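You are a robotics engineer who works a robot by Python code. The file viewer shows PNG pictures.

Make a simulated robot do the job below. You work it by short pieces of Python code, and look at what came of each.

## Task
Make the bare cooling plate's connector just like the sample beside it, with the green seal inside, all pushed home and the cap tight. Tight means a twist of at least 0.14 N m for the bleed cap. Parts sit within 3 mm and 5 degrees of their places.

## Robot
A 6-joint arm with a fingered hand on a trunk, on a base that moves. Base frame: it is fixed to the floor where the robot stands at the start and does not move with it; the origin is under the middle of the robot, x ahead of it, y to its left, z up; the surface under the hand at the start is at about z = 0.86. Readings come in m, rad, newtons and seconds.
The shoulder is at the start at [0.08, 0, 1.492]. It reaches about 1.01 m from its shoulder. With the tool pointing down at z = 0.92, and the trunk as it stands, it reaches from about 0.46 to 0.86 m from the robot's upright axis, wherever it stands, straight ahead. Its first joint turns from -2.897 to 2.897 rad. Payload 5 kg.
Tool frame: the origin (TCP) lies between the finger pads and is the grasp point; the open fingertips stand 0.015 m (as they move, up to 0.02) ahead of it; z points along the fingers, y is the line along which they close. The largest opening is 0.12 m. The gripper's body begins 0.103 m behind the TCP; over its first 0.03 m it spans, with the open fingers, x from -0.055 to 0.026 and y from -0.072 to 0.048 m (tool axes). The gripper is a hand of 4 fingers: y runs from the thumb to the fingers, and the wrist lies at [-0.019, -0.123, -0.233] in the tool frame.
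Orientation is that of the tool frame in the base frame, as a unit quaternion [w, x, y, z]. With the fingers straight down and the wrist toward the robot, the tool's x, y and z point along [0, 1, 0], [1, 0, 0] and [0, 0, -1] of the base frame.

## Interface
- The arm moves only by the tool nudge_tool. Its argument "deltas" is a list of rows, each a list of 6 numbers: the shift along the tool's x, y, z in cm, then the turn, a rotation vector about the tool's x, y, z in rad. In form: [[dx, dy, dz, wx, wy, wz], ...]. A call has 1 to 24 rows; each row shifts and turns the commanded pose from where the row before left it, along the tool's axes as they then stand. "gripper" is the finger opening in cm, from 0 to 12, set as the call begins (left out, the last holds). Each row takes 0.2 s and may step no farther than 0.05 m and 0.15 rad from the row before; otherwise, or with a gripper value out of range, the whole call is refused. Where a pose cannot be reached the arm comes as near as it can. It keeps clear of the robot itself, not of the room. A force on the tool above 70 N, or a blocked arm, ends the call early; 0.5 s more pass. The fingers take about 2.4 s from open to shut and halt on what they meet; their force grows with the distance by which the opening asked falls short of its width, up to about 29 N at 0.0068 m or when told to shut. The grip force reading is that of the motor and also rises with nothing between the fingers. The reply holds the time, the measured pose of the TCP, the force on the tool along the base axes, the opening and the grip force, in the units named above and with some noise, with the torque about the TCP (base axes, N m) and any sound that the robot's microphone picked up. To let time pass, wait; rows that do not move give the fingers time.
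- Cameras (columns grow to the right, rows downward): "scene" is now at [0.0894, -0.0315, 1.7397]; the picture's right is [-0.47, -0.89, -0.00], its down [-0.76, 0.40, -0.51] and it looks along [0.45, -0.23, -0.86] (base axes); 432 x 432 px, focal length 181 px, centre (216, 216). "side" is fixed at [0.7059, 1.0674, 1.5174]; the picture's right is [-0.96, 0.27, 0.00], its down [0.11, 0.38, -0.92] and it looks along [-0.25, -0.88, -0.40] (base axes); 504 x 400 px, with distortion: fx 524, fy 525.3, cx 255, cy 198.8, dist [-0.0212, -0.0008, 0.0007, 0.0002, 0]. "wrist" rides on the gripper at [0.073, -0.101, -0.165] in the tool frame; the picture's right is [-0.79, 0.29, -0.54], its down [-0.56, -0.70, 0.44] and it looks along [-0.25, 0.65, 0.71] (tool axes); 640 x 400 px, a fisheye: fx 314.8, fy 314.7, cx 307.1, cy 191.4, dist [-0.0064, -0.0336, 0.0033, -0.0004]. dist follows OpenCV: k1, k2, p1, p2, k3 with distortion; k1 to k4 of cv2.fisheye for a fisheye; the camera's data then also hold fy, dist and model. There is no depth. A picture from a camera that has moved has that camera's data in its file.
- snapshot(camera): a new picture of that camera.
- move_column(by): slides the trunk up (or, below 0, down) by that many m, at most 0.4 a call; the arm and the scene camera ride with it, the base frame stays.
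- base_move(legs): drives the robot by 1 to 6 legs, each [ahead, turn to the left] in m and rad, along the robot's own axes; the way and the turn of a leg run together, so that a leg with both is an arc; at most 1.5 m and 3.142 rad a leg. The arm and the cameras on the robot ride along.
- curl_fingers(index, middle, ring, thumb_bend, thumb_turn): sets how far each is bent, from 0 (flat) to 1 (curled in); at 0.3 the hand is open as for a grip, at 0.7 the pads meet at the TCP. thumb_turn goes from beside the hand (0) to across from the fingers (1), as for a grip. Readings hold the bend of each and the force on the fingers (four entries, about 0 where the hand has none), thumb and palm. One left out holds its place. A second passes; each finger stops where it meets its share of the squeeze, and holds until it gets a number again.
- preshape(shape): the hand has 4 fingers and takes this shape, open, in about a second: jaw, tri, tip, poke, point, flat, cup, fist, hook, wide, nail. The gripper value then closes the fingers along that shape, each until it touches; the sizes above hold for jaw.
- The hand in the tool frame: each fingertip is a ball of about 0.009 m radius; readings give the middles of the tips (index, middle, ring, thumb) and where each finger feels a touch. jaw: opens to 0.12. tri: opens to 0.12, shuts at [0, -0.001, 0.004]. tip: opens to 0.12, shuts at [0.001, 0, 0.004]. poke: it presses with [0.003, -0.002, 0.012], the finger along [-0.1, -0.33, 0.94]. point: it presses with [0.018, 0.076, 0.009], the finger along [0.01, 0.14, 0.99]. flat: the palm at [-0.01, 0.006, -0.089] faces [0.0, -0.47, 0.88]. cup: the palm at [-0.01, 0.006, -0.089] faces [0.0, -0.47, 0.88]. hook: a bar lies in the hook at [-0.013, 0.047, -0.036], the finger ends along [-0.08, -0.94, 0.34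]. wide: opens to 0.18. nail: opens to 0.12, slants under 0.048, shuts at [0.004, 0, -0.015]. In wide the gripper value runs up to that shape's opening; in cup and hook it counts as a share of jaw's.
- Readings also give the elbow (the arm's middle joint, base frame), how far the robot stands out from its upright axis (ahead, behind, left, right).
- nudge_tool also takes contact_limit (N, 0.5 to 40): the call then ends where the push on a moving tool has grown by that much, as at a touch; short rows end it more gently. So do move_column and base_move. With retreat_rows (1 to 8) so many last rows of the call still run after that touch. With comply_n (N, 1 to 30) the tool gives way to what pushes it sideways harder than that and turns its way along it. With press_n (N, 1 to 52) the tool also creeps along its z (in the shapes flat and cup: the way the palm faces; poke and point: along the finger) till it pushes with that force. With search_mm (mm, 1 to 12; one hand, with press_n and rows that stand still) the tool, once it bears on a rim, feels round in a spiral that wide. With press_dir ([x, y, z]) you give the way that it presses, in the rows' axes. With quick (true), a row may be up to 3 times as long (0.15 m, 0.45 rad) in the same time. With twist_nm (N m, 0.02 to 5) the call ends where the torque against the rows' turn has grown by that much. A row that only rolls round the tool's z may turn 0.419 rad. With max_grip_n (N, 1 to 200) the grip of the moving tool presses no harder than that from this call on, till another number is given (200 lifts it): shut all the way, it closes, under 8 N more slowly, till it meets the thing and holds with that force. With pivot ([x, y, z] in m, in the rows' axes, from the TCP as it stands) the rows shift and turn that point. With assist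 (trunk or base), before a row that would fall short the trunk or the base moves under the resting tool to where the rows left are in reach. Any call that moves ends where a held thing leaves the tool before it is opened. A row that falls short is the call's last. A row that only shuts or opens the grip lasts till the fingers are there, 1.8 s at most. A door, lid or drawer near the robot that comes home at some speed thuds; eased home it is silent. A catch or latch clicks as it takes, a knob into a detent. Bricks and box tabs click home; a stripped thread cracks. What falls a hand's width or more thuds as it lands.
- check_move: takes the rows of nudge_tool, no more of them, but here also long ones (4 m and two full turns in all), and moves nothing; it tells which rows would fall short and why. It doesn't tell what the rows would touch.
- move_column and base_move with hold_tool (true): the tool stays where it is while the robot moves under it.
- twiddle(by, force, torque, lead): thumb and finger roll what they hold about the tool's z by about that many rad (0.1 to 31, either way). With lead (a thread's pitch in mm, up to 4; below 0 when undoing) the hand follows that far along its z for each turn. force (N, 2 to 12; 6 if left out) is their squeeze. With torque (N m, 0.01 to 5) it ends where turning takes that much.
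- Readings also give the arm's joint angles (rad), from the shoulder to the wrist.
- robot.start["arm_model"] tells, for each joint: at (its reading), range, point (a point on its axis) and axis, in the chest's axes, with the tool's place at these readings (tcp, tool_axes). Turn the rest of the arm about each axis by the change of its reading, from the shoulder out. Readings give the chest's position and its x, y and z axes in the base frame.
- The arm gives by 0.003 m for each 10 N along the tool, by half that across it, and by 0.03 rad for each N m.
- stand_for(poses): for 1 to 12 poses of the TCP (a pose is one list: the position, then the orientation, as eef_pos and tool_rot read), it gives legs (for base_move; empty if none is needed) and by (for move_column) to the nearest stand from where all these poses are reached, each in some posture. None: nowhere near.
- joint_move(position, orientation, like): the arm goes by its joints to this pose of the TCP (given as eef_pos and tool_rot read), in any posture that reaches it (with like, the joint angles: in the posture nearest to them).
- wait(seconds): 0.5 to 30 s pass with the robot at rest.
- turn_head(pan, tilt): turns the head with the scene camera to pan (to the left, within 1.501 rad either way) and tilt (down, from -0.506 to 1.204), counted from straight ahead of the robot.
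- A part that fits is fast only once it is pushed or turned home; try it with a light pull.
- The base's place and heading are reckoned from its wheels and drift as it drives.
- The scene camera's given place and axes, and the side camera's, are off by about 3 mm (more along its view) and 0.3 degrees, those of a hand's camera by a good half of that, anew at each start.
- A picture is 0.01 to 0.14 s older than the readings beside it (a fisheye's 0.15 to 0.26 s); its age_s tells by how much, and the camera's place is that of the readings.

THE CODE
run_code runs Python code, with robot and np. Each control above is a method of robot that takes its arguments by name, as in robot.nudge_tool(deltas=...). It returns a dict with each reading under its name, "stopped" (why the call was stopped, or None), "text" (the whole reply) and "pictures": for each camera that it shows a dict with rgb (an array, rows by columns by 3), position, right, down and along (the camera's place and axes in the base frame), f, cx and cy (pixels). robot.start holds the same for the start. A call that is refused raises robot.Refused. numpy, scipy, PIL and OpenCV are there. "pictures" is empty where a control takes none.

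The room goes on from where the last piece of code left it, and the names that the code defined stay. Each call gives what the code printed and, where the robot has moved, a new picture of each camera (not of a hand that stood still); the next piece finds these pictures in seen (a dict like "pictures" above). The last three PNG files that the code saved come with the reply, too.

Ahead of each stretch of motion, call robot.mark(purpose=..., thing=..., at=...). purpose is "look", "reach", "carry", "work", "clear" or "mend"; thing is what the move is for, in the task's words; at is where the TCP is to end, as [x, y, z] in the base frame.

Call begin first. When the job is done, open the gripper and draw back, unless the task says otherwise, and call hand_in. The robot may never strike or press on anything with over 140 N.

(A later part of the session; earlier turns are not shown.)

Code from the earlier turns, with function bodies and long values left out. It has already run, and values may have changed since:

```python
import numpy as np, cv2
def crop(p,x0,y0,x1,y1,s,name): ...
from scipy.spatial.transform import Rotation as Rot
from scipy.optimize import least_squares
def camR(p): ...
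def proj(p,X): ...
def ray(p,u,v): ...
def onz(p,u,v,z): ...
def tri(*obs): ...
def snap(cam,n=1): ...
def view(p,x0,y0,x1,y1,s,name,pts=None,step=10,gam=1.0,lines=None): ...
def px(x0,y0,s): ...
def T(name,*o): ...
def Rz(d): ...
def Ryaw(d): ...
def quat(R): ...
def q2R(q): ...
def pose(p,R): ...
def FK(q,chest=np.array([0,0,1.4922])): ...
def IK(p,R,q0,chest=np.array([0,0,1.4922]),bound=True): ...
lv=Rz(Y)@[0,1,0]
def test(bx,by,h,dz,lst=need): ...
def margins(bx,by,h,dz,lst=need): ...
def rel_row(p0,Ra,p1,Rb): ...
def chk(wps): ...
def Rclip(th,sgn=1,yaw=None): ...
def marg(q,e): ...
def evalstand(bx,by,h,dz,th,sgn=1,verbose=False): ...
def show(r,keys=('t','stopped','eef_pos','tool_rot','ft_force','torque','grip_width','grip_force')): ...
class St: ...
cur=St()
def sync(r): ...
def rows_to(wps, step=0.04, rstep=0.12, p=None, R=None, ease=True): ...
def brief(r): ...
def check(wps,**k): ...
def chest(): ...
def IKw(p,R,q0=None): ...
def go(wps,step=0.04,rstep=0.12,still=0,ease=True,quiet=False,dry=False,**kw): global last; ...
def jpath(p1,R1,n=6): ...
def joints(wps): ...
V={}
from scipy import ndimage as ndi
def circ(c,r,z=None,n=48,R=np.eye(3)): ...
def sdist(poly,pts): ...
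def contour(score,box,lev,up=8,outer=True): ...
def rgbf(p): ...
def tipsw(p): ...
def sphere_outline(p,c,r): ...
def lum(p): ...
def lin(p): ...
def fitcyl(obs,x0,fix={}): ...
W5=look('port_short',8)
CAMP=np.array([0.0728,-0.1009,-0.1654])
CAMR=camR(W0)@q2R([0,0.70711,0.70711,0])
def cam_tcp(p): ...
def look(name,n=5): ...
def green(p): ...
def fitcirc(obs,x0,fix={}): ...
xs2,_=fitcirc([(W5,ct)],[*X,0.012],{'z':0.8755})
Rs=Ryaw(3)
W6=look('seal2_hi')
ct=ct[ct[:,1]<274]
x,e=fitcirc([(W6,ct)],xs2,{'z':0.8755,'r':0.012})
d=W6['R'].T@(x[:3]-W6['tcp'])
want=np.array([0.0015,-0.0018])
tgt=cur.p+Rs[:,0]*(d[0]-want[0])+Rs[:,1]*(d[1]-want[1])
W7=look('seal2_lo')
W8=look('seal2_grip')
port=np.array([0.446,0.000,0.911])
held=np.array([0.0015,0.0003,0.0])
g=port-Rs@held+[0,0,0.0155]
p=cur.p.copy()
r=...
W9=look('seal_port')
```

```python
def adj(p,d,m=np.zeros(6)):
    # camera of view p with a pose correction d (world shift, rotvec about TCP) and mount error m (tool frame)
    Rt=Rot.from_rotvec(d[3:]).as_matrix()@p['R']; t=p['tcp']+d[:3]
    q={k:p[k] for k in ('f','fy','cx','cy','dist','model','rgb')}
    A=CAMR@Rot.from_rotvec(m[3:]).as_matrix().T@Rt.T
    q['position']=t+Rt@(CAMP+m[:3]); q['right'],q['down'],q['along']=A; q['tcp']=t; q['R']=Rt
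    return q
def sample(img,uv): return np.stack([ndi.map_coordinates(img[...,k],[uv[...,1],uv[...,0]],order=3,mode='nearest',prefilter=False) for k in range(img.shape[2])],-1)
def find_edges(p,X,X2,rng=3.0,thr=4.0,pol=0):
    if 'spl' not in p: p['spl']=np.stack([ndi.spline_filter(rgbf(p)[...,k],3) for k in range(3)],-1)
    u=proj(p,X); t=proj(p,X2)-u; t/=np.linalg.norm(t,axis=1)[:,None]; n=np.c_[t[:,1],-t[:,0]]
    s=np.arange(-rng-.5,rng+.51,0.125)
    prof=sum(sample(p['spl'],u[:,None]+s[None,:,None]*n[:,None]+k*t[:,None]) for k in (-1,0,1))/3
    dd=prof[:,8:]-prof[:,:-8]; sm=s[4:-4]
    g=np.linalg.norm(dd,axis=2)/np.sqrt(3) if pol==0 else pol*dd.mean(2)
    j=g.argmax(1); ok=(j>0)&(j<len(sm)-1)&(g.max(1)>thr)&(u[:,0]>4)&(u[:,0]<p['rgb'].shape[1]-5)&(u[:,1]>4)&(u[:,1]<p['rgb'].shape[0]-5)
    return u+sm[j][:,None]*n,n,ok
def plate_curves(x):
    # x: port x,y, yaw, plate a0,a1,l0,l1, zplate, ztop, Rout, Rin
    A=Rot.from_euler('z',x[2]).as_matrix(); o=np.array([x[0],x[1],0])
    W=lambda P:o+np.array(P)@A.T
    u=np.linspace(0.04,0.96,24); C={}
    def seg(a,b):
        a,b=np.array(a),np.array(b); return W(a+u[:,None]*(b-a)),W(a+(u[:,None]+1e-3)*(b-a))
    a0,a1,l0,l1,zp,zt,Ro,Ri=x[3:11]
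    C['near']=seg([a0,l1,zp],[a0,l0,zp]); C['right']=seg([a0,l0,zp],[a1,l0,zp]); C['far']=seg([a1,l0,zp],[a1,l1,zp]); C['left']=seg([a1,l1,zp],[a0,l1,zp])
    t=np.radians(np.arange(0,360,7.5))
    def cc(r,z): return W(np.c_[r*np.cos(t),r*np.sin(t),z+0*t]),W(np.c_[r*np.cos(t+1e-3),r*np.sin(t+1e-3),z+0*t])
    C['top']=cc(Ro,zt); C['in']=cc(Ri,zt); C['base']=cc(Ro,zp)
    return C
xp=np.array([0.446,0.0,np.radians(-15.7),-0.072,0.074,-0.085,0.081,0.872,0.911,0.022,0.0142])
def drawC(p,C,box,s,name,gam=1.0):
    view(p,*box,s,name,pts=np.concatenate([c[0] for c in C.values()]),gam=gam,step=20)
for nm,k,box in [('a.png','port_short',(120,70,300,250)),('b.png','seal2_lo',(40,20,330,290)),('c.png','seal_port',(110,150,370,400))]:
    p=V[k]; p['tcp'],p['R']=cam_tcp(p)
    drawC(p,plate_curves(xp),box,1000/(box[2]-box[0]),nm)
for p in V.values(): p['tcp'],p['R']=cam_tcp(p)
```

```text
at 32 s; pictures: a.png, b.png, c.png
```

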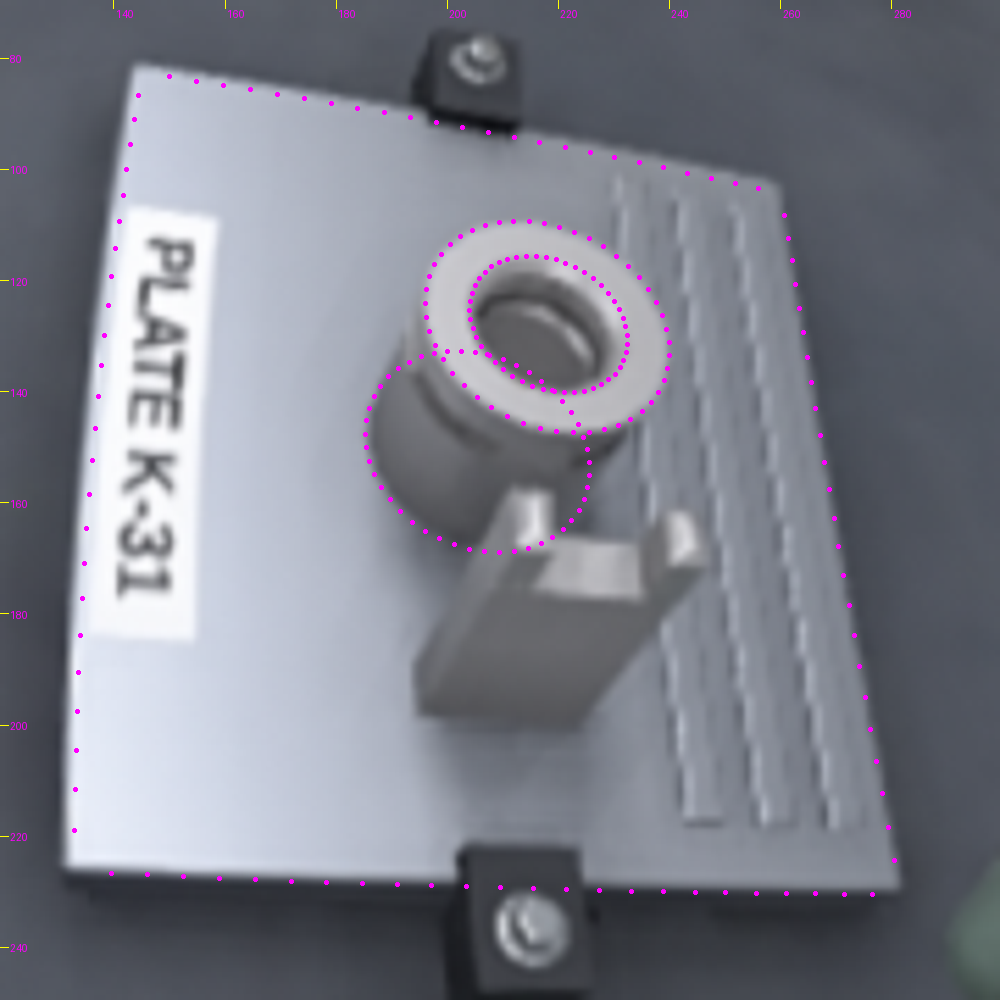

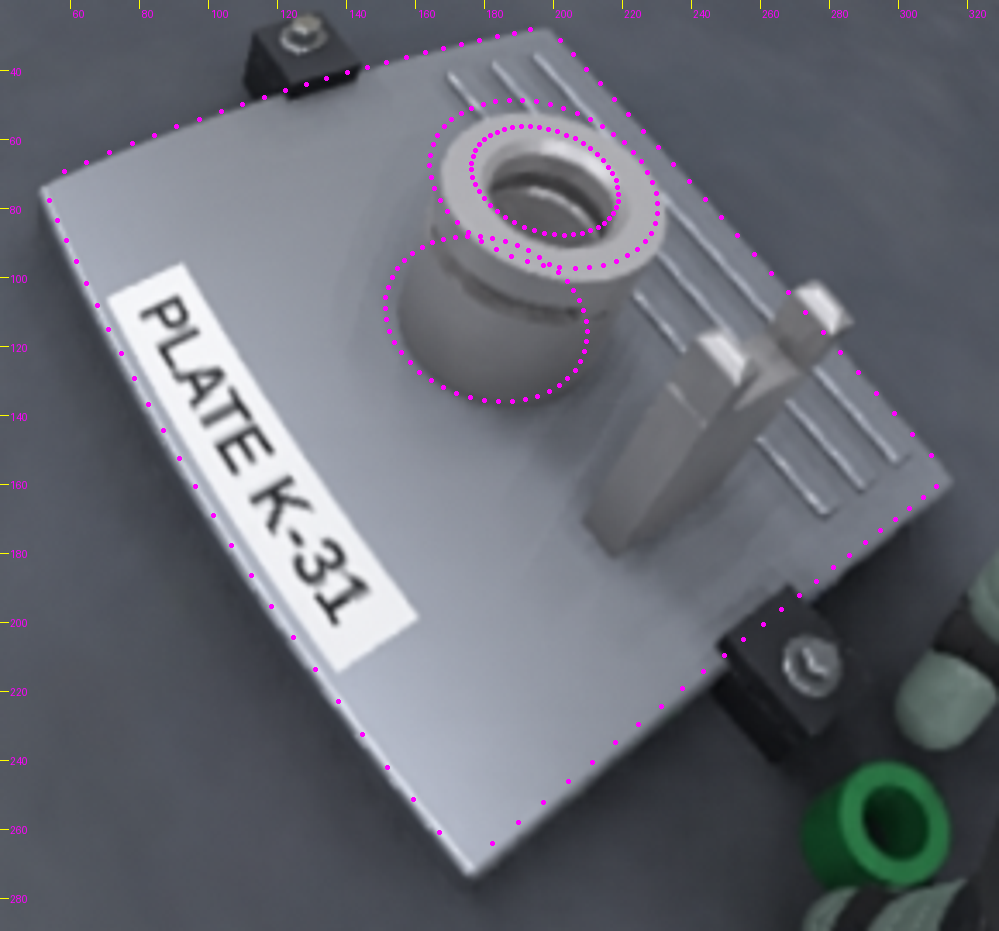

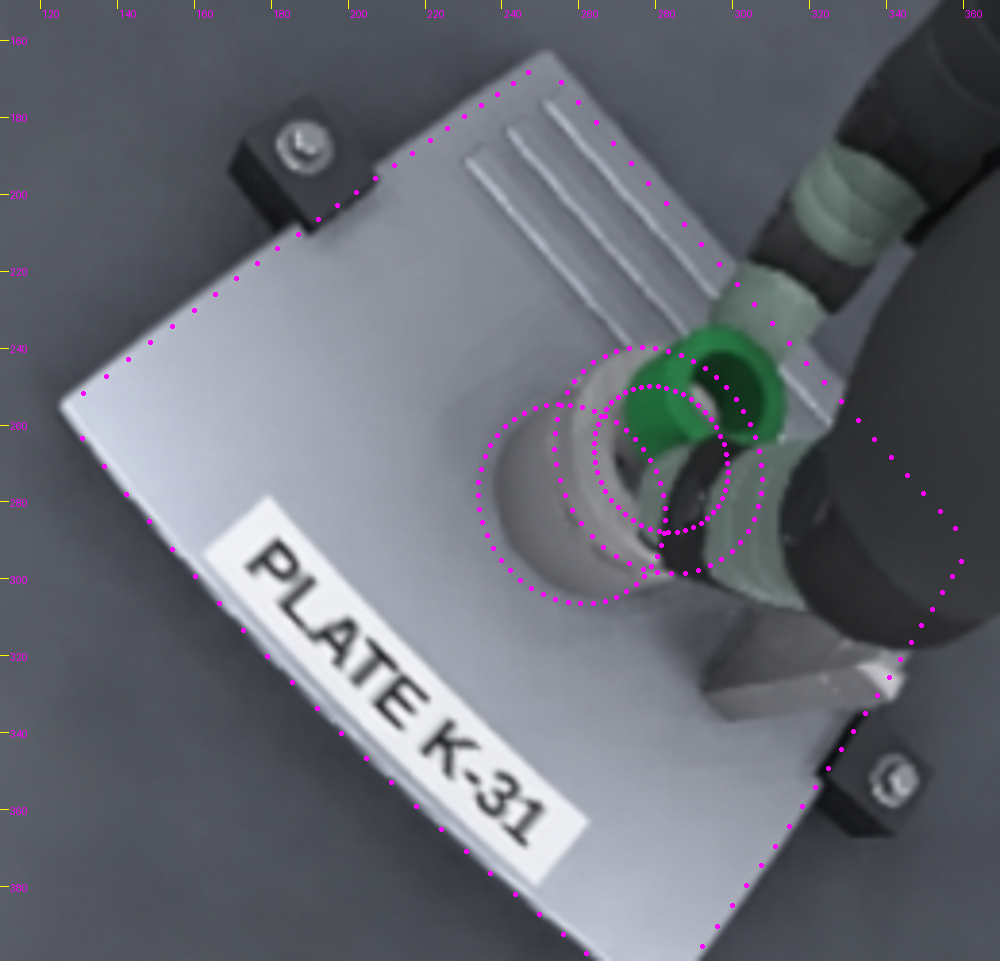

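```python
def plate_curves(x):
    A=Rot.from_euler('z',x[2]).as_matrix(); o=np.array([x[0],x[1],0])
    W=lambda P:o+np.array(P)@A.T
    C={}
    def seg(a,b,n=24,skip=False):
        u=np.linspace(0.05,0.95,n)
        if skip: u=u[abs(u-.5)>.14]
        a,b=np.array(a),np.array(b); return W(a+u[:,None]*(b-a)),W(a+(u[:,None]+1e-3)*(b-a))
    a0,a1,l0,l1,zp,zt,Ro,Ri,b0,b1,m0,m1=x[3:15]
    C['near']=seg([a0,l1,zp],[a0,l0,zp]); C['right']=seg([a0,l0,zp],[a1,l0,zp],skip=True); C['far']=seg([a1,l0,zp],[a1,l1,zp]); C['left']=seg([a1,l1,zp],[a0,l1,zp],skip=True)
    C['lab_r']=seg([b0,m0,zp+3e-4],[b1,m0,zp+3e-4],6); C['lab_f']=seg([b1,m0,zp+3e-4],[b1,m1,zp+3e-4],14); C['lab_l']=seg([b1,m1,zp+3e-4],[b0,m1,zp+3e-4],6)
    t=np.radians(np.arange(0,360,7.5))
    def cc(r,z): return W(np.c_[r*np.cos(t),r*np.sin(t),z+0*t]),W(np.c_[r*np.cos(t+1e-3),r*np.sin(t+1e-3),z+0*t])
    C['top']=cc(Ro,zt); C['in']=cc(Ri,zt); C['base']=cc(Ro,zp)
    return C
def plate_pts(x):
    A=Rot.from_euler('z',x[2]).as_matrix(); o=np.array([x[0],x[1],0]); a0,a1,l0,l1,zp,zt,Ro,Ri,b0,b1,m0,m1=x[3:15]
    D=dict(nl=[a0,l1,zp],fl=[a1,l1,zp],fr=[a1,l0,zp],nr=[a0,l0,zp],L1=[b0,m1,zp],L2=[b1,m1,zp],L3=[b1,m0,zp],L4=[b0,m0,zp],c=[0,0,zt])
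    return {k:o+A@v for k,v in D.items()}
f5=px(120,70,1000/180); f7=px(40,20,1000/290); f9=px(110,150,1000/260)
PT={'port_short':dict(nl=f5(135,65),fl=f5(778,183),fr=f5(901,889),nr=f5(64,868),L1=f5(128,205),L2=f5(219,218),L3=f5(194,641),L4=f5(88,634),c=tuple(proj(W5,[0.446,0,0.911])[0])),
    'seal2_lo':dict(nl=f7(40,188),fl=f7(549,29),fr=f7(953,481),nr=f7(471,876),L1=f7(107,298),L2=f7(182,262),L3=f7(419,617),L4=f7(339,673),c=f7(553,194)),
    'seal_port':dict(nl=f9(60,403),fl=f9(547,50),L1=f9(203,553),L2=f9(268,495),L3=f9(590,823),L4=f9(537,887))}
xp=np.r_[xp[:11],-0.068,-0.05,-0.045,0.045]; xp_init=xp.copy()
DV={}; MOUNT=np.zeros(6); ED={}
SD=np.r_[[0.0006]*3,[0.0015]*3]; SM=np.r_[[0.0015]*3,[0.0025]*3]
def BA(keys,usepts=False,freemodel=True):
    global xp,MOUNT
    n=len(xp)
    def unpack(z): return z[:n],z[n:n+6],{k:z[n+6+6*i:n+12+6*i] for i,k in enumerate(keys)}
    z0=np.r_[xp,MOUNT,np.concatenate([DV.get(k,np.zeros(6)) for k in keys])]
    def f(z):
        x,m,D=unpack(z); C=plate_curves(x); out=[]; pri=[m/SM,(x-xp_init)/0.02]
        if not freemodel: pri+=[(z[:n+6]-z0[:n+6])*1e6]
        for k in keys:
            q=adj(V[k],D[k],m); pri.append(D[k]/SD)
            if usepts and k in PT:
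                P=plate_pts(x); out+=[(proj(q,P[a])[0]-uv)/0.5 for a,uv in PT[k].items()]
            if not usepts:
                for c,(u,nn,ok) in ED[k].items():
                    if ok.any(): out.append(((proj(q,C[c][0][ok])-u[ok])*nn[ok]).sum(1)/0.35)
        o=np.concatenate(out); o=np.sign(o)*np.sqrt(np.log1p(o**2)) if not usepts else o
        return np.r_[o,np.concatenate(pri)]
    s=least_squares(f,z0,x_scale=1e-3,max_nfev=25,jac='2-point',diff_step=None)
    xp,MOUNT,D=unpack(s.x); DV.update(D); return s
HAND=np.array([(380,105),(322,183),(290,230),(296,255),(272,270),(272,300),(300,320),(345,335),(445,268),(470,345),(560,400),(640,400),(640,150),(420,100)],np.int32)
def handmask(p,extra=True):
    m=np.zeros(p['rgb'].shape[:2],np.uint8); cv2.fillPoly(m,[HAND],1)
    a=rgbf(p); sat=(a.max(2)-a.min(2))>32; m|=sat.astype(np.uint8)
    return cv2.dilate(m,np.ones((5,5),np.uint8))>0
def getedges(k,rng=2.5,skip=()):
    q=adj(V[k],DV.get(k,np.zeros(6)),MOUNT); C=plate_curves(xp); M=handmask(V[k]); E={}
    if 'spl' in V[k]: q['spl']=V[k]['spl']
    for c,(X,X2) in C.items():
        if c in skip: continue
        u,nn,ok=find_edges(q,X,X2,rng,thr=6)
        ui=np.clip(np.round(u).astype(int),0,[639,399]); ok&=~M[ui[:,1],ui[:,0]]
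        rad=X[:,:2]-xp[:2]; tocam=q['position'][:2]-xp[:2]; cs=rad@tocam/np.linalg.norm(rad,axis=1)/np.linalg.norm(tocam)
        if c=='base': ok&=cs>0.3
        if c=='in': ok&=cs>0.1
        E[c]=(u,nn,ok)
    V[k]['spl']=q['spl']; ED[k]=E
keys=['port_short','seal2_lo','seal_port']
s=BA(keys,usepts=True); print(xp,MOUNT,DV)
DV['seal2_grip']=DV['seal2_lo'].copy(); keys=['port_short','seal2_hi','seal2_lo','seal2_grip','seal_port']
for rng in (3.5,2,1.2):
    for k in keys: getedges(k,rng)
    s=BA(keys)
print(xp,np.degrees(xp[2]),MOUNT); [print(k,DV[k]) for k in keys]; print(np.median(abs(s.fun)))
def A_(k): return adj(V[k],DV.get(k,np.zeros(6)),MOUNT)
for nm,k,box in [('a.png','port_short',(120,70,300,250)),('b.png','seal2_lo',(40,20,330,290)),('c.png','seal_port',(210,200,340,330))]:
    drawC(A_(k),plate_curves(xp),box,1000/(box[2]-box[0]),nm)
```

```text
[ 0.4455 -0.0016 -0.2737 -0.0748  0.0732 -0.0855  0.0829  0.8717  0.9085  0.022   0.0142 -0.0713 -0.0533 -0.0462  0.0445] [-0.0002 -0.0029 -0.      0.0003  0.0015  0.0017] {'port_short': array([ 0.0003, -0.0007, -0.0001,  0.    , -0.0003, -0.0002]), 'seal2_lo': array([ 0.0002,  0.0005,  0.0011,  0.0008, -0.0003,  0.0003]), 'seal_port': array([-0.0005,  0.0002, -0.001 , -0.0001,  0.0001, -0.0004])}
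[ 0.4441 -0.002  -0.2721 -0.0742  0.0737 -0.0848  0.0838  0.8719  0.9102  0.022   0.0142 -0.0696 -0.0529 -0.0451  0.0452] -15.591579872197206 [ 0.0002 -0.003   0.      0.0025  0.001   0.0011]
port_short [ 0.0002 -0.0007  0.0006  0.0026 -0.0009  0.0002]
seal2_hi [-0.0003  0.0003  0.0001 -0.0003  0.001   0.0005]
seal2_lo [ 0.0001  0.0006  0.0014  0.0012 -0.0003  0.0007]
seal2_grip [ 0.0003 -0.0001 -0.0004 -0.0005  0.0007  0.0003]
seal_port [-0.0004 -0.0001 -0.0017 -0.0017  0.0014 -0.0018]
0.27919927660335997
at 32 s; pictures: a.png, b.png, c.png
```

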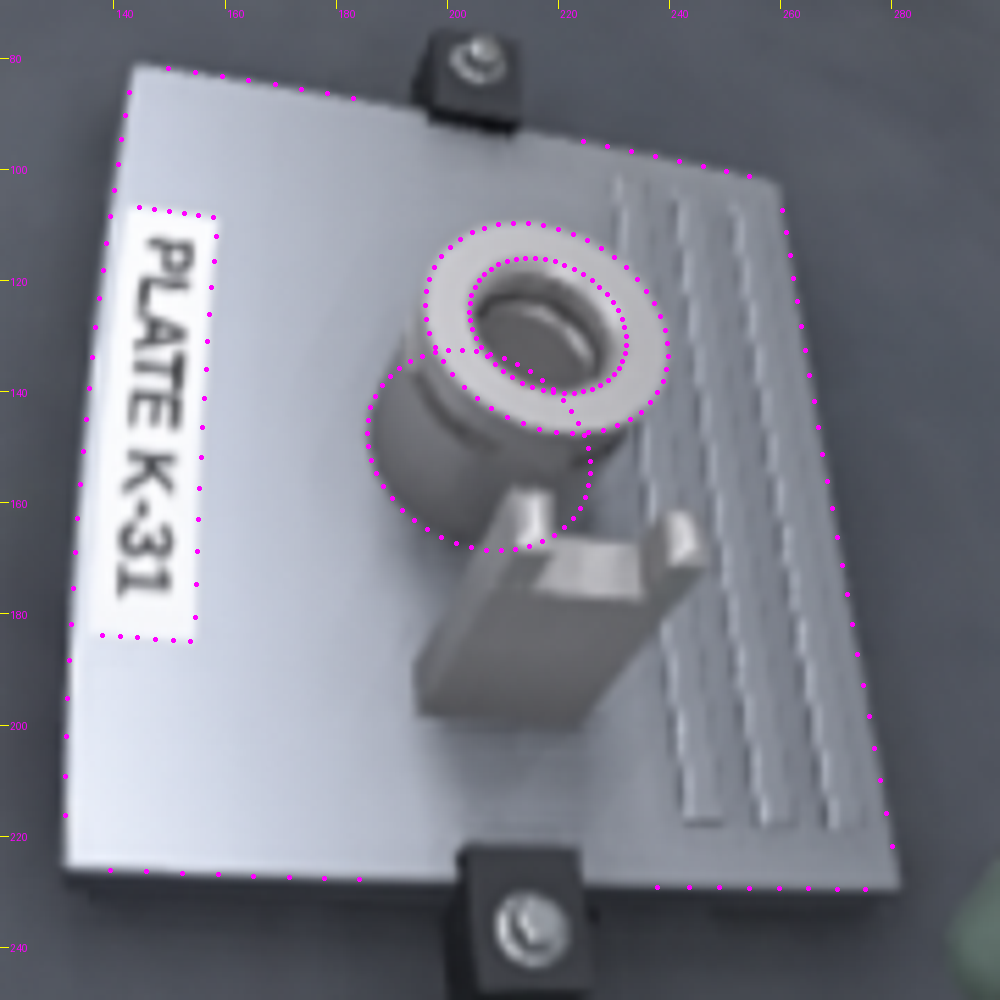

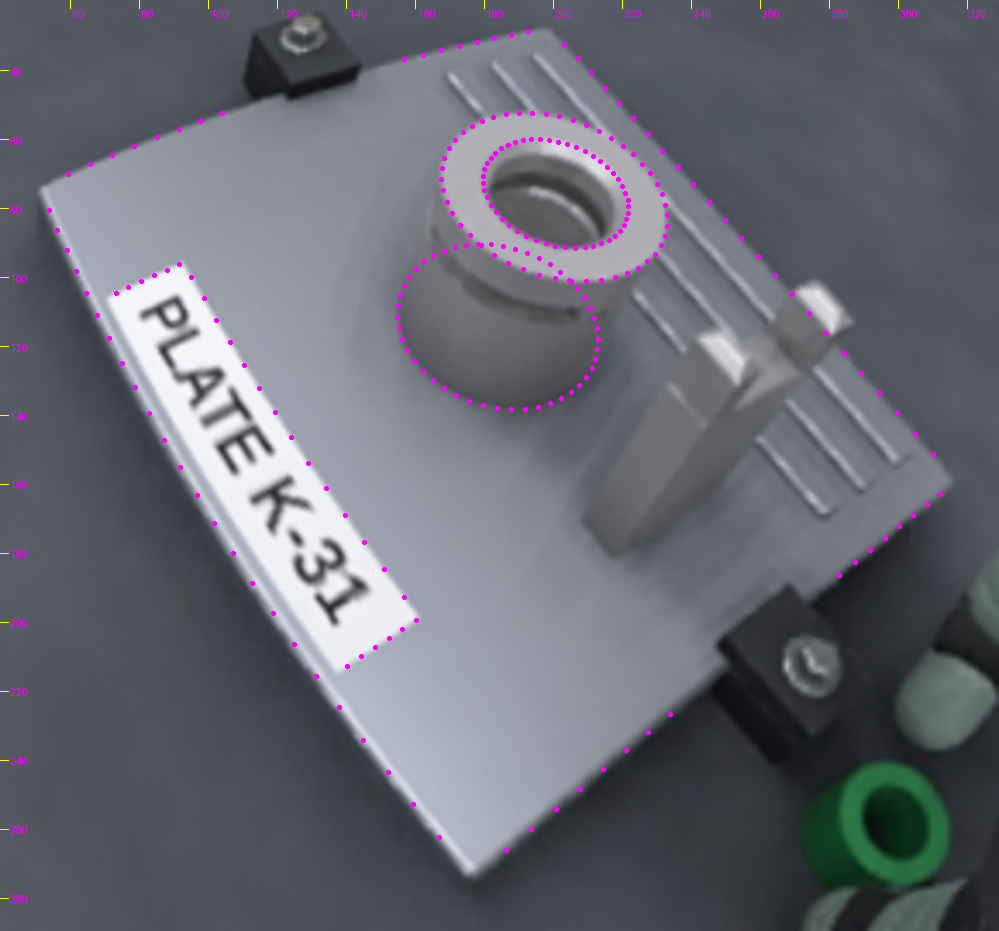

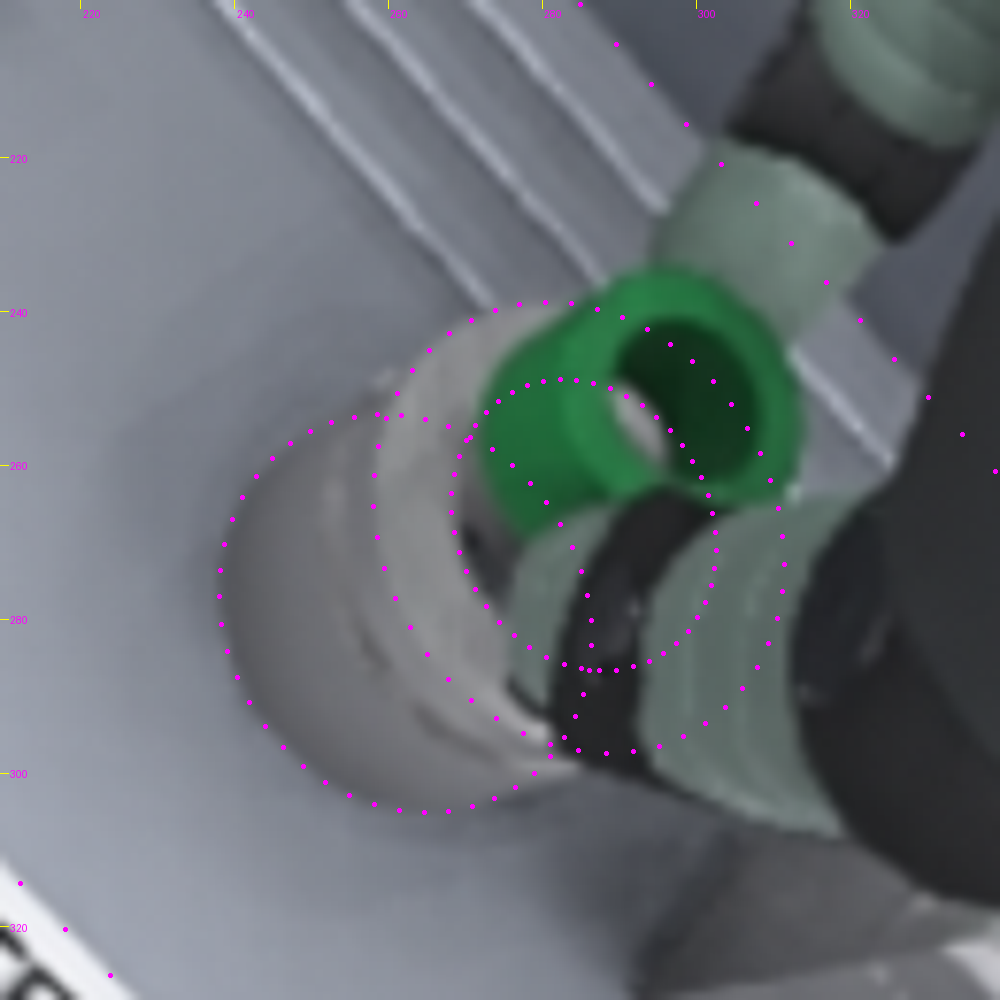

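```python
def fitseal(k,zfix,x0):
    q=A_(k); q['spl']=V[k]['spl']
    c=contour(green(q),(265,228,322,280),26)
    c=c[(c[:,1]<262)|((c[:,0]<277.5)&(c[:,1]<268))]
    def model(x):
        R=q['R']@Rot.from_rotvec([x[3],x[4],0]).as_matrix(); top=q['tcp']+q['R']@x[:3]
        return top,R
    x=np.array(x0,float)
    for it in range(3):
        top,R=model(x); t=np.linspace(0,2*np.pi,40,endpoint=False)
        ring=lambda top,R,r,t:top+np.c_[r*np.cos(t),r*np.sin(t),0*t]@R.T
        u,nn,ok=find_edges(q,ring(top,R,x[7],t),ring(top,R,x[7],t+1e-3),2.5 if it==0 else 1.5,thr=8); ok&=u[:,1]<260
        def f(x):
            top,R=model(x)
            P=proj(q,np.r_[circ(top,x[5],R=R),circ(top+R[:,2]*x[6],x[5],R=R)])
            return np.r_[sdist(P,c),((proj(q,ring(top,R,x[7],t[ok]))-u[ok])*nn[ok]).sum(1),(x[2]-zfix)*2e4,(x[6]-0.0155)*1e3,x[3:5]*3]
        s=least_squares(f,x,loss='soft_l1',f_scale=0.3,x_scale=1e-3); x=s.x
    top,R=model(x)
    return x,top,R,q
for k in ('seal2_grip','seal_port'):
    q=A_(k); print(k,'tcp',q['tcp'])
    for zf in (0.0,0.001):
        x,top,R,q=fitseal(k,zf,[0.002,0,zf,0,0,0.012,0.0155,0.0075]); print(x,'top',top,'bottom',top+R[:,2]*x[6],'off',(top+R[:,2]*x[6])[:2]-xp[:2])
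view(q,250,220,330,300,12,'a.png',lines=[circ(top,x[5],R=R),circ(top,x[7],R=R),circ(top+R[:,2]*x[6],x[5],R=R)])
S=snap('side',8); view(S,222,220,262,270,20,'b.png',step=5)
```

```text
seal2_grip tcp [ 0.4078 -0.1242  0.8761]
[ 0.0036 -0.      0.      0.1038 -0.0711  0.0119  0.0151  0.0071] top [ 0.4076 -0.1206  0.8761] bottom [ 0.4062 -0.1217  0.8611] off [-0.0379 -0.1197]
[ 0.0032  0.0006  0.001   0.1038 -0.0712  0.012   0.0152  0.0072] top [ 0.4082 -0.121   0.8751] bottom [ 0.4068 -0.1221  0.86  ] off [-0.0373 -0.1201]
seal_port tcp [ 0.4471 -0.0004  0.9353]
[ 0.0038  0.0003 -0.      0.0972  0.0297  0.0114  0.017   0.0065] top [0.4472 0.0034 0.9353] bottom [0.4456 0.0038 0.9183] off [0.0015 0.0058]
[0.0034 0.0009 0.001  0.0913 0.027  0.0115 0.0171 0.0066] top [0.4478 0.003  0.9343] bottom [0.4462 0.0034 0.9173] off [0.0022 0.0053]
at 32 s; pictures: a.png, b.png
```

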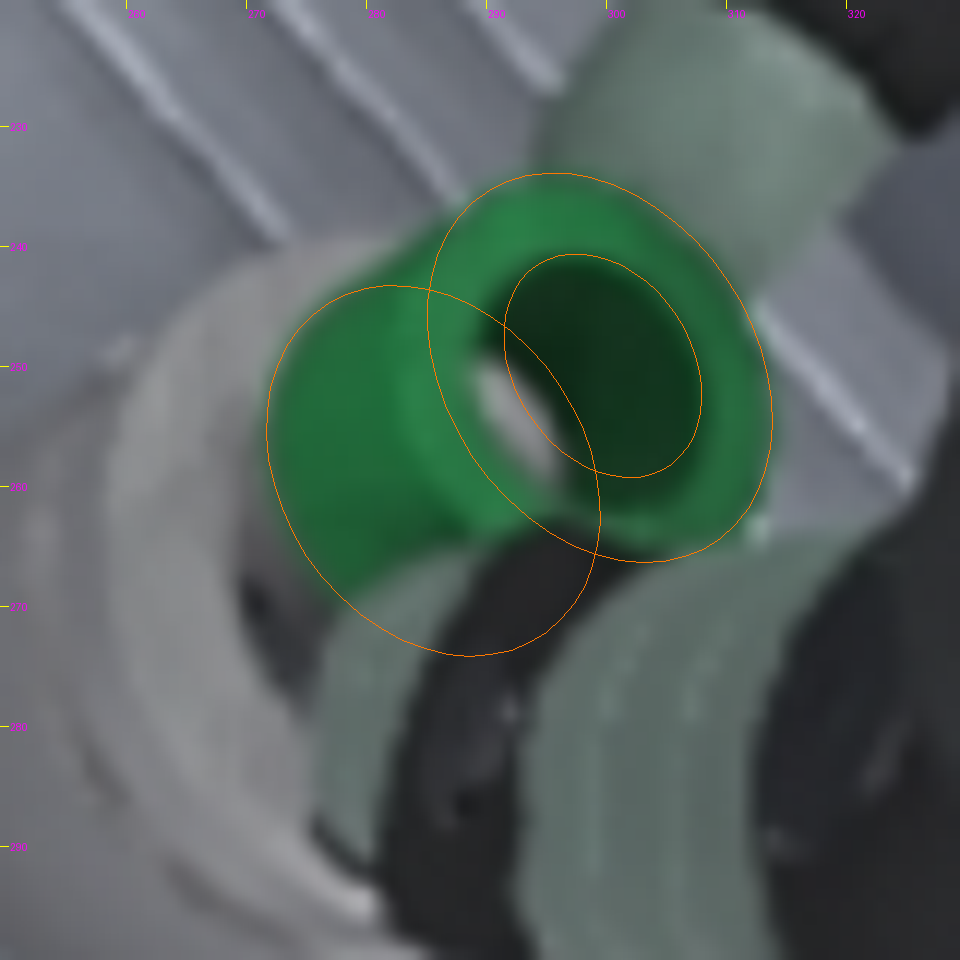

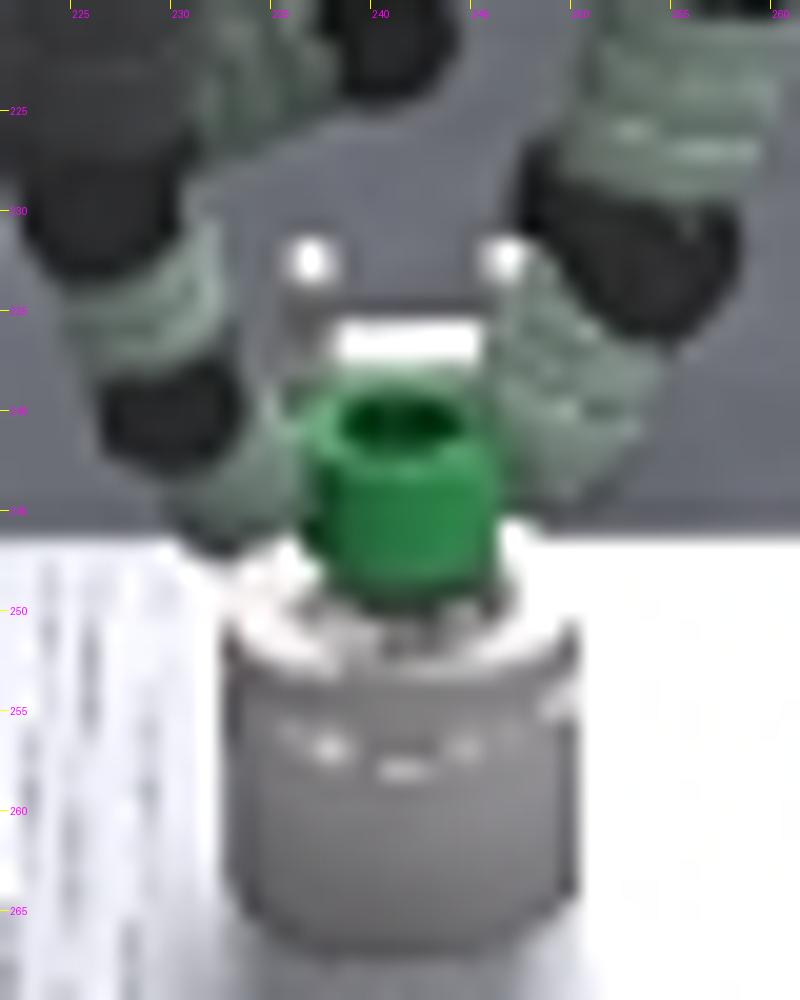

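```python
q=A_('seal_port')
def totool(q,X): return q['R'].T@(X-q['tcp'])
pa=px(250,220,12)
cin=np.array([pa(*v) for v in [(565,252),(505,280),(472,350),(495,440),(560,505),(630,518),(690,480),(707,400),(680,320),(625,265)]])
cbot=np.array([pa(*v) for v in [(400,268),(330,305),(285,360),(263,430),(275,510),(320,590)]])
for zt in (0.0005,0.0015):
    z=q['tcp'][2]-zt
    x,e=fitcirc([(q,cin)],[0.447,0.003,z,0.0073],{'z':z}); xb,e2=fitcirc([(q,cbot)],[0.447,0.003,z-0.0153,0.012],{'z':z-0.0153,'r':0.012})
    print(x,e,xb,e2,totool(q,x[:3]),totool(q,xb[:3]),x[:2]-xp[:2],xb[:2]-xp[:2])
```

```text
[0.446  0.0034 0.9348 0.0076] 0.09396826164957872 [0.4453 0.0034 0.9195 0.012 ] 0.13848742932945868 [ 0.0038 -0.0009  0.0005] [ 0.0039 -0.0016  0.0158] [0.0019 0.0053] [0.0013 0.0053]
[0.4466 0.003  0.9338 0.0077] 0.09396826215719045 [0.4459 0.0031 0.9185 0.012 ] 0.12787311255623024 [ 0.0034 -0.0003  0.0015] [ 0.0036 -0.001   0.0168] [0.0026 0.005 ] [0.0018 0.0051]
at 32 s; pictures: none, as the robot has not moved
```

```python
def reg(k,rngs=(4,2,1.2),skip=()):
    DV.setdefault(k,np.zeros(6))
    for rng in rngs:
        getedges(k,rng,skip); s=BA([k],freemodel=False)
    q=A_(k); print(k,'corr',DV[k],'res',round(float(np.median(abs(s.fun[:-40]))),2),'tcp',q['tcp']); return q
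t=cur.p+[-0.0018,-0.0051,0]
r=go([(t+[0,0,-0.004],Rs)],step=0.004,ease=False)
r=go([(t+[0,0,-0.013],Rs)],step=0.001,ease=False,contact_limit=2.0)
look('seal_touch'); q=reg('seal_touch')
view(q,250,220,330,300,12,'a.png',lines=[circ([xp[0],xp[1],xp[8]],0.022),circ([xp[0],xp[1],xp[8]],0.0142)])
S=snap('side',8); view(S,222,220,262,270,20,'b.png',step=5)
```

```text
rows 2 err mm [-0.8  0.   0.2] rot [-0.003 -0.    -0.004]
t: 33.3 | eef_pos: [0.4432, -0.0066, 0.9317] | tool_rot: [0.001, 0.69, 0.724, -0.001] | ft_force: [-0.5, 0.3, -0.7] | torque: [0.02, 0.0, -0.02] | grip_width: 0.0175 | grip_force: 3.8 | shape: tip | bend: [0.63, 0.99, 1.0, 0.64, 1.0] | finger forces: [4.5, 0.0, 0.0, 0.1, 4.5, 0.0] | fingertips: [[0.0023, 0.0186, 0.005], [-0.0116, -0.0037, -0.0672], [-0.0329, -0.0063, -0.0758], [0.0005, -0.0199, 0.0032]] | touch: [[0.0033, 0.0114, 0.0052], -, -, [0.0022, -0.012, 0.0036]] | joint angles: [-0.304, 0.171, 0.0, 1.991, -0.161, -1.534, 0.22] | joints allow a turn about the tool's z of: [1.222, -1.745]
rows 9 err mm [ 1.1 -0.5  3.5] rot [-0.003 -0.    -0.004]
t: 35.5 | eef_pos: [0.4451, -0.0071, 0.926] | tool_rot: [0.001, 0.69, 0.724, -0.001] | ft_force: [0.0, 1.1, 0.9] | torque: [0.02, 0.01, -0.02] | grip_width: 0.0194 | grip_force: 6.9 | shape: tip | bend: [0.63, 1.0, 1.0, 0.63, 1.0] | finger forces: [7.0, 0.0, 0.0, 0.1, 6.1, 0.0] | fingertips: [[0.001, 0.0183, 0.0057], [-0.0107, -0.0032, -0.0689], [-0.0332, -0.0038, -0.0772], [-0.0002, -0.0184, 0.0031]] | touch: [[0.0025, 0.0121, 0.0062], -, -, [0.0021, -0.0115, 0.0029]] | joint angles: [-0.304, 0.164, 0.0, 1.979, -0.161, -1.517, 0.222] | joints allow a turn about the tool's z of: [1.222, -1.745] | stopped in row 9: the force on the tool changed by as much as was asked; the commanded pose now lies on the row's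 line, as far along as the tool got
seal_touch corr [-0.0002  0.0014 -0.001  -0.0003  0.0024 -0.0012] res 0.47 tcp [ 0.4445 -0.0066  0.9255]
at 36 s; pictures: scene, wrist, side, a.png, b.png
```

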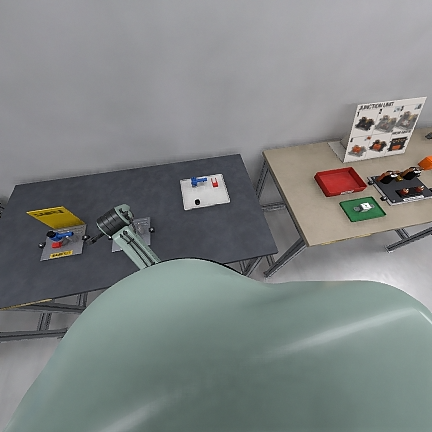

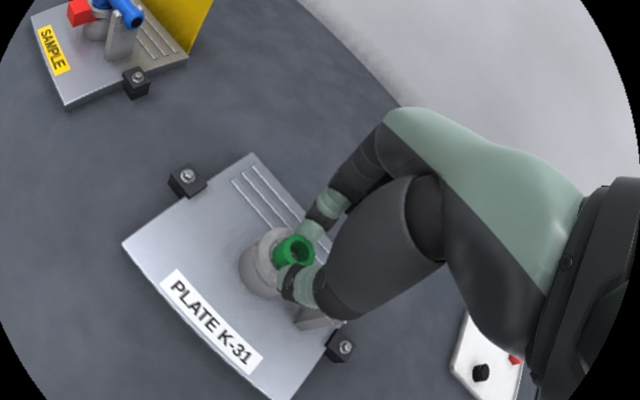

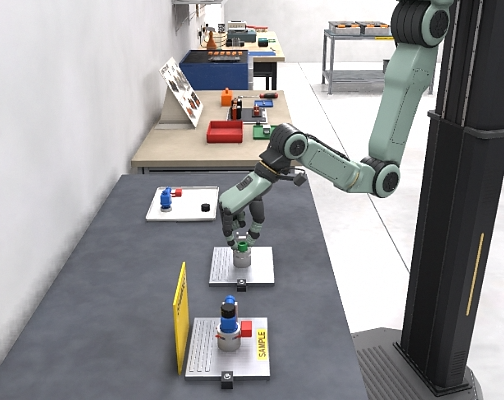

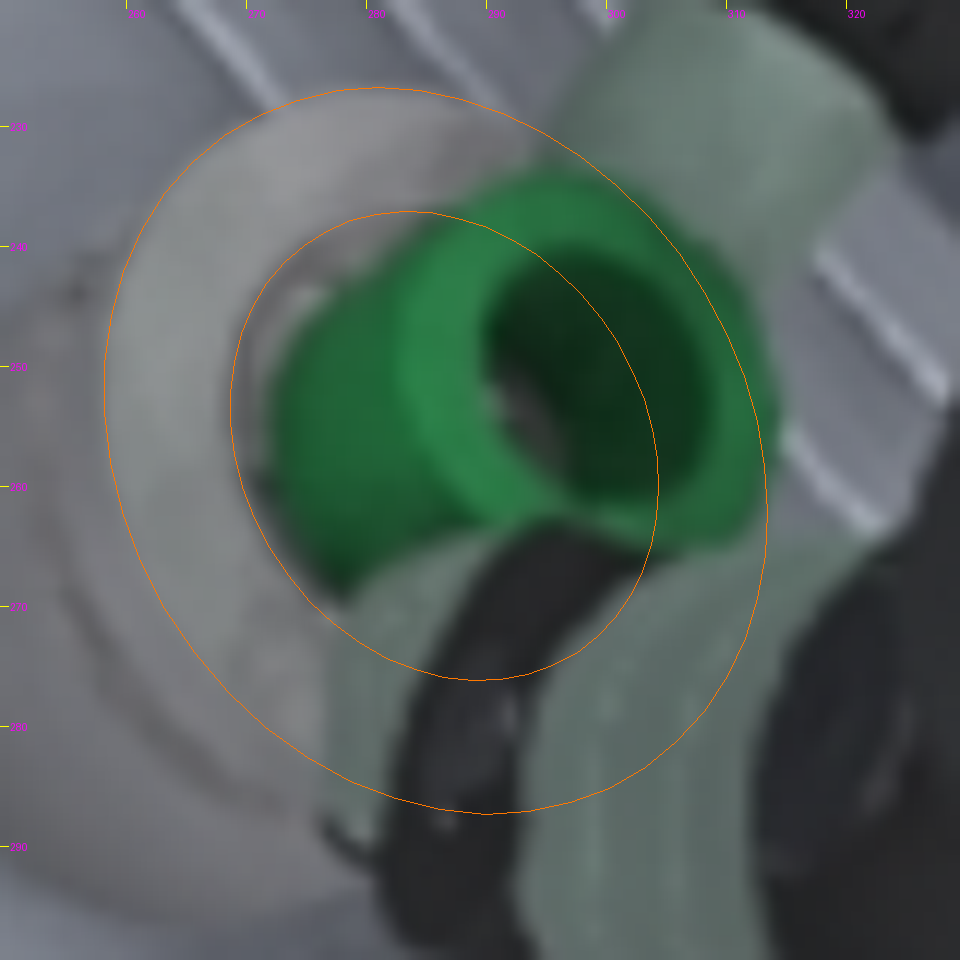

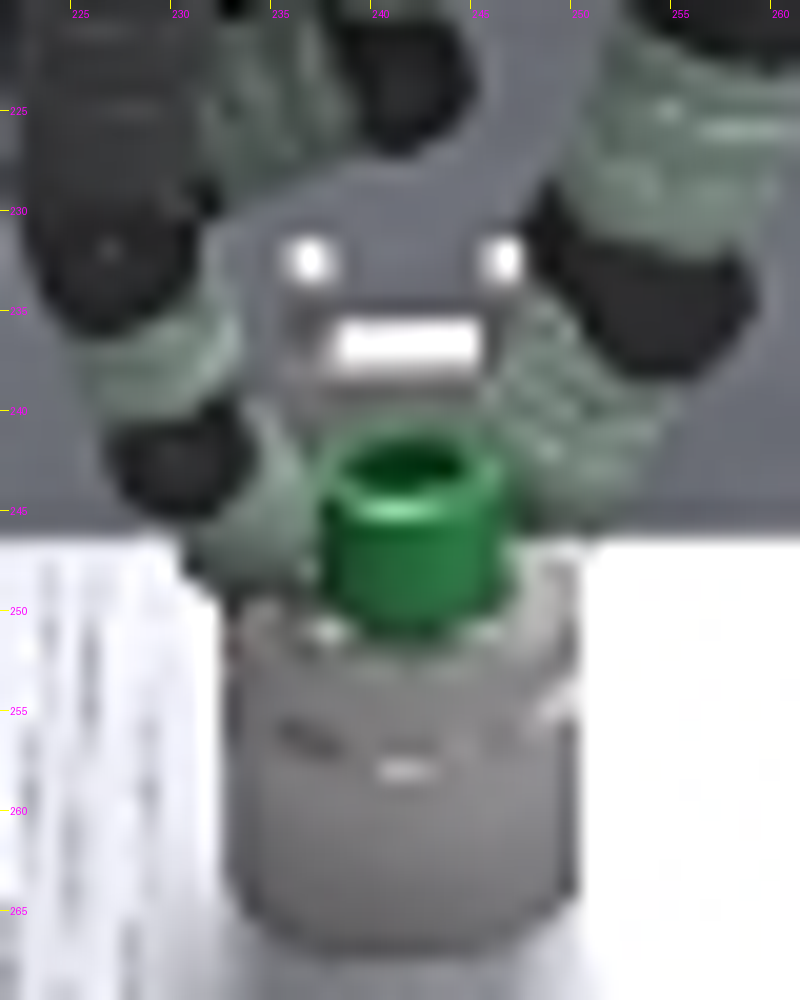

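```python
robot.mark(purpose='clear',thing='green seal',at=(cur.p+[0,0,0.0]).tolist())
r=go([(cur.p+[0,0,0.0003],Rs)],gripper=3.4,still=4)
look('seal_rel'); q=reg('seal_rel')
view(q,250,220,330,300,12,'a.png',lines=[circ([xp[0],xp[1],xp[8]],0.022),circ([xp[0],xp[1],xp[8]],0.0142)])
S=snap('side',8); view(S,222,220,262,270,20,'b.png',step=5)
```

```text
rows 5 err mm [ 0.2  0.  -0.6] rot [-0.003 -0.    -0.004]
t: 37.0 | eef_pos: [0.4453, -0.0071, 0.9257] | tool_rot: [0.001, 0.69, 0.724, -0.001] | ft_force: [0.7, 0.3, 0.2] | mean force: [-0.19, -0.04, 0.35] | torque: [0.0, 0.02, 0.02] | grip_width: 0.0345 | grip_force: 0.2 | shape: tip | bend: [0.57, 0.95, 0.96, 0.58, 1.0] | finger forces: [0.0, 0.0, 0.1, 0.1, 0.1, 0.0] | fingertips: [[0.0014, 0.0271, 0.0051], [-0.0109, -0.0054, -0.0594], [-0.0327, -0.0082, -0.067], [-0.0006, -0.0266, 0.0033]] | joint angles: [-0.302, 0.166, 0.0, 1.979, -0.161, -1.517, 0.222] | joints allow a turn about the tool's z of: [1.222, -1.745]
seal_rel corr [-0.0003  0.0013 -0.0009 -0.0005  0.0022 -0.0013] res 0.44 tcp [ 0.4445 -0.0067  0.9252]
at 37 s; pictures: scene, wrist, side, a.png, b.png
```

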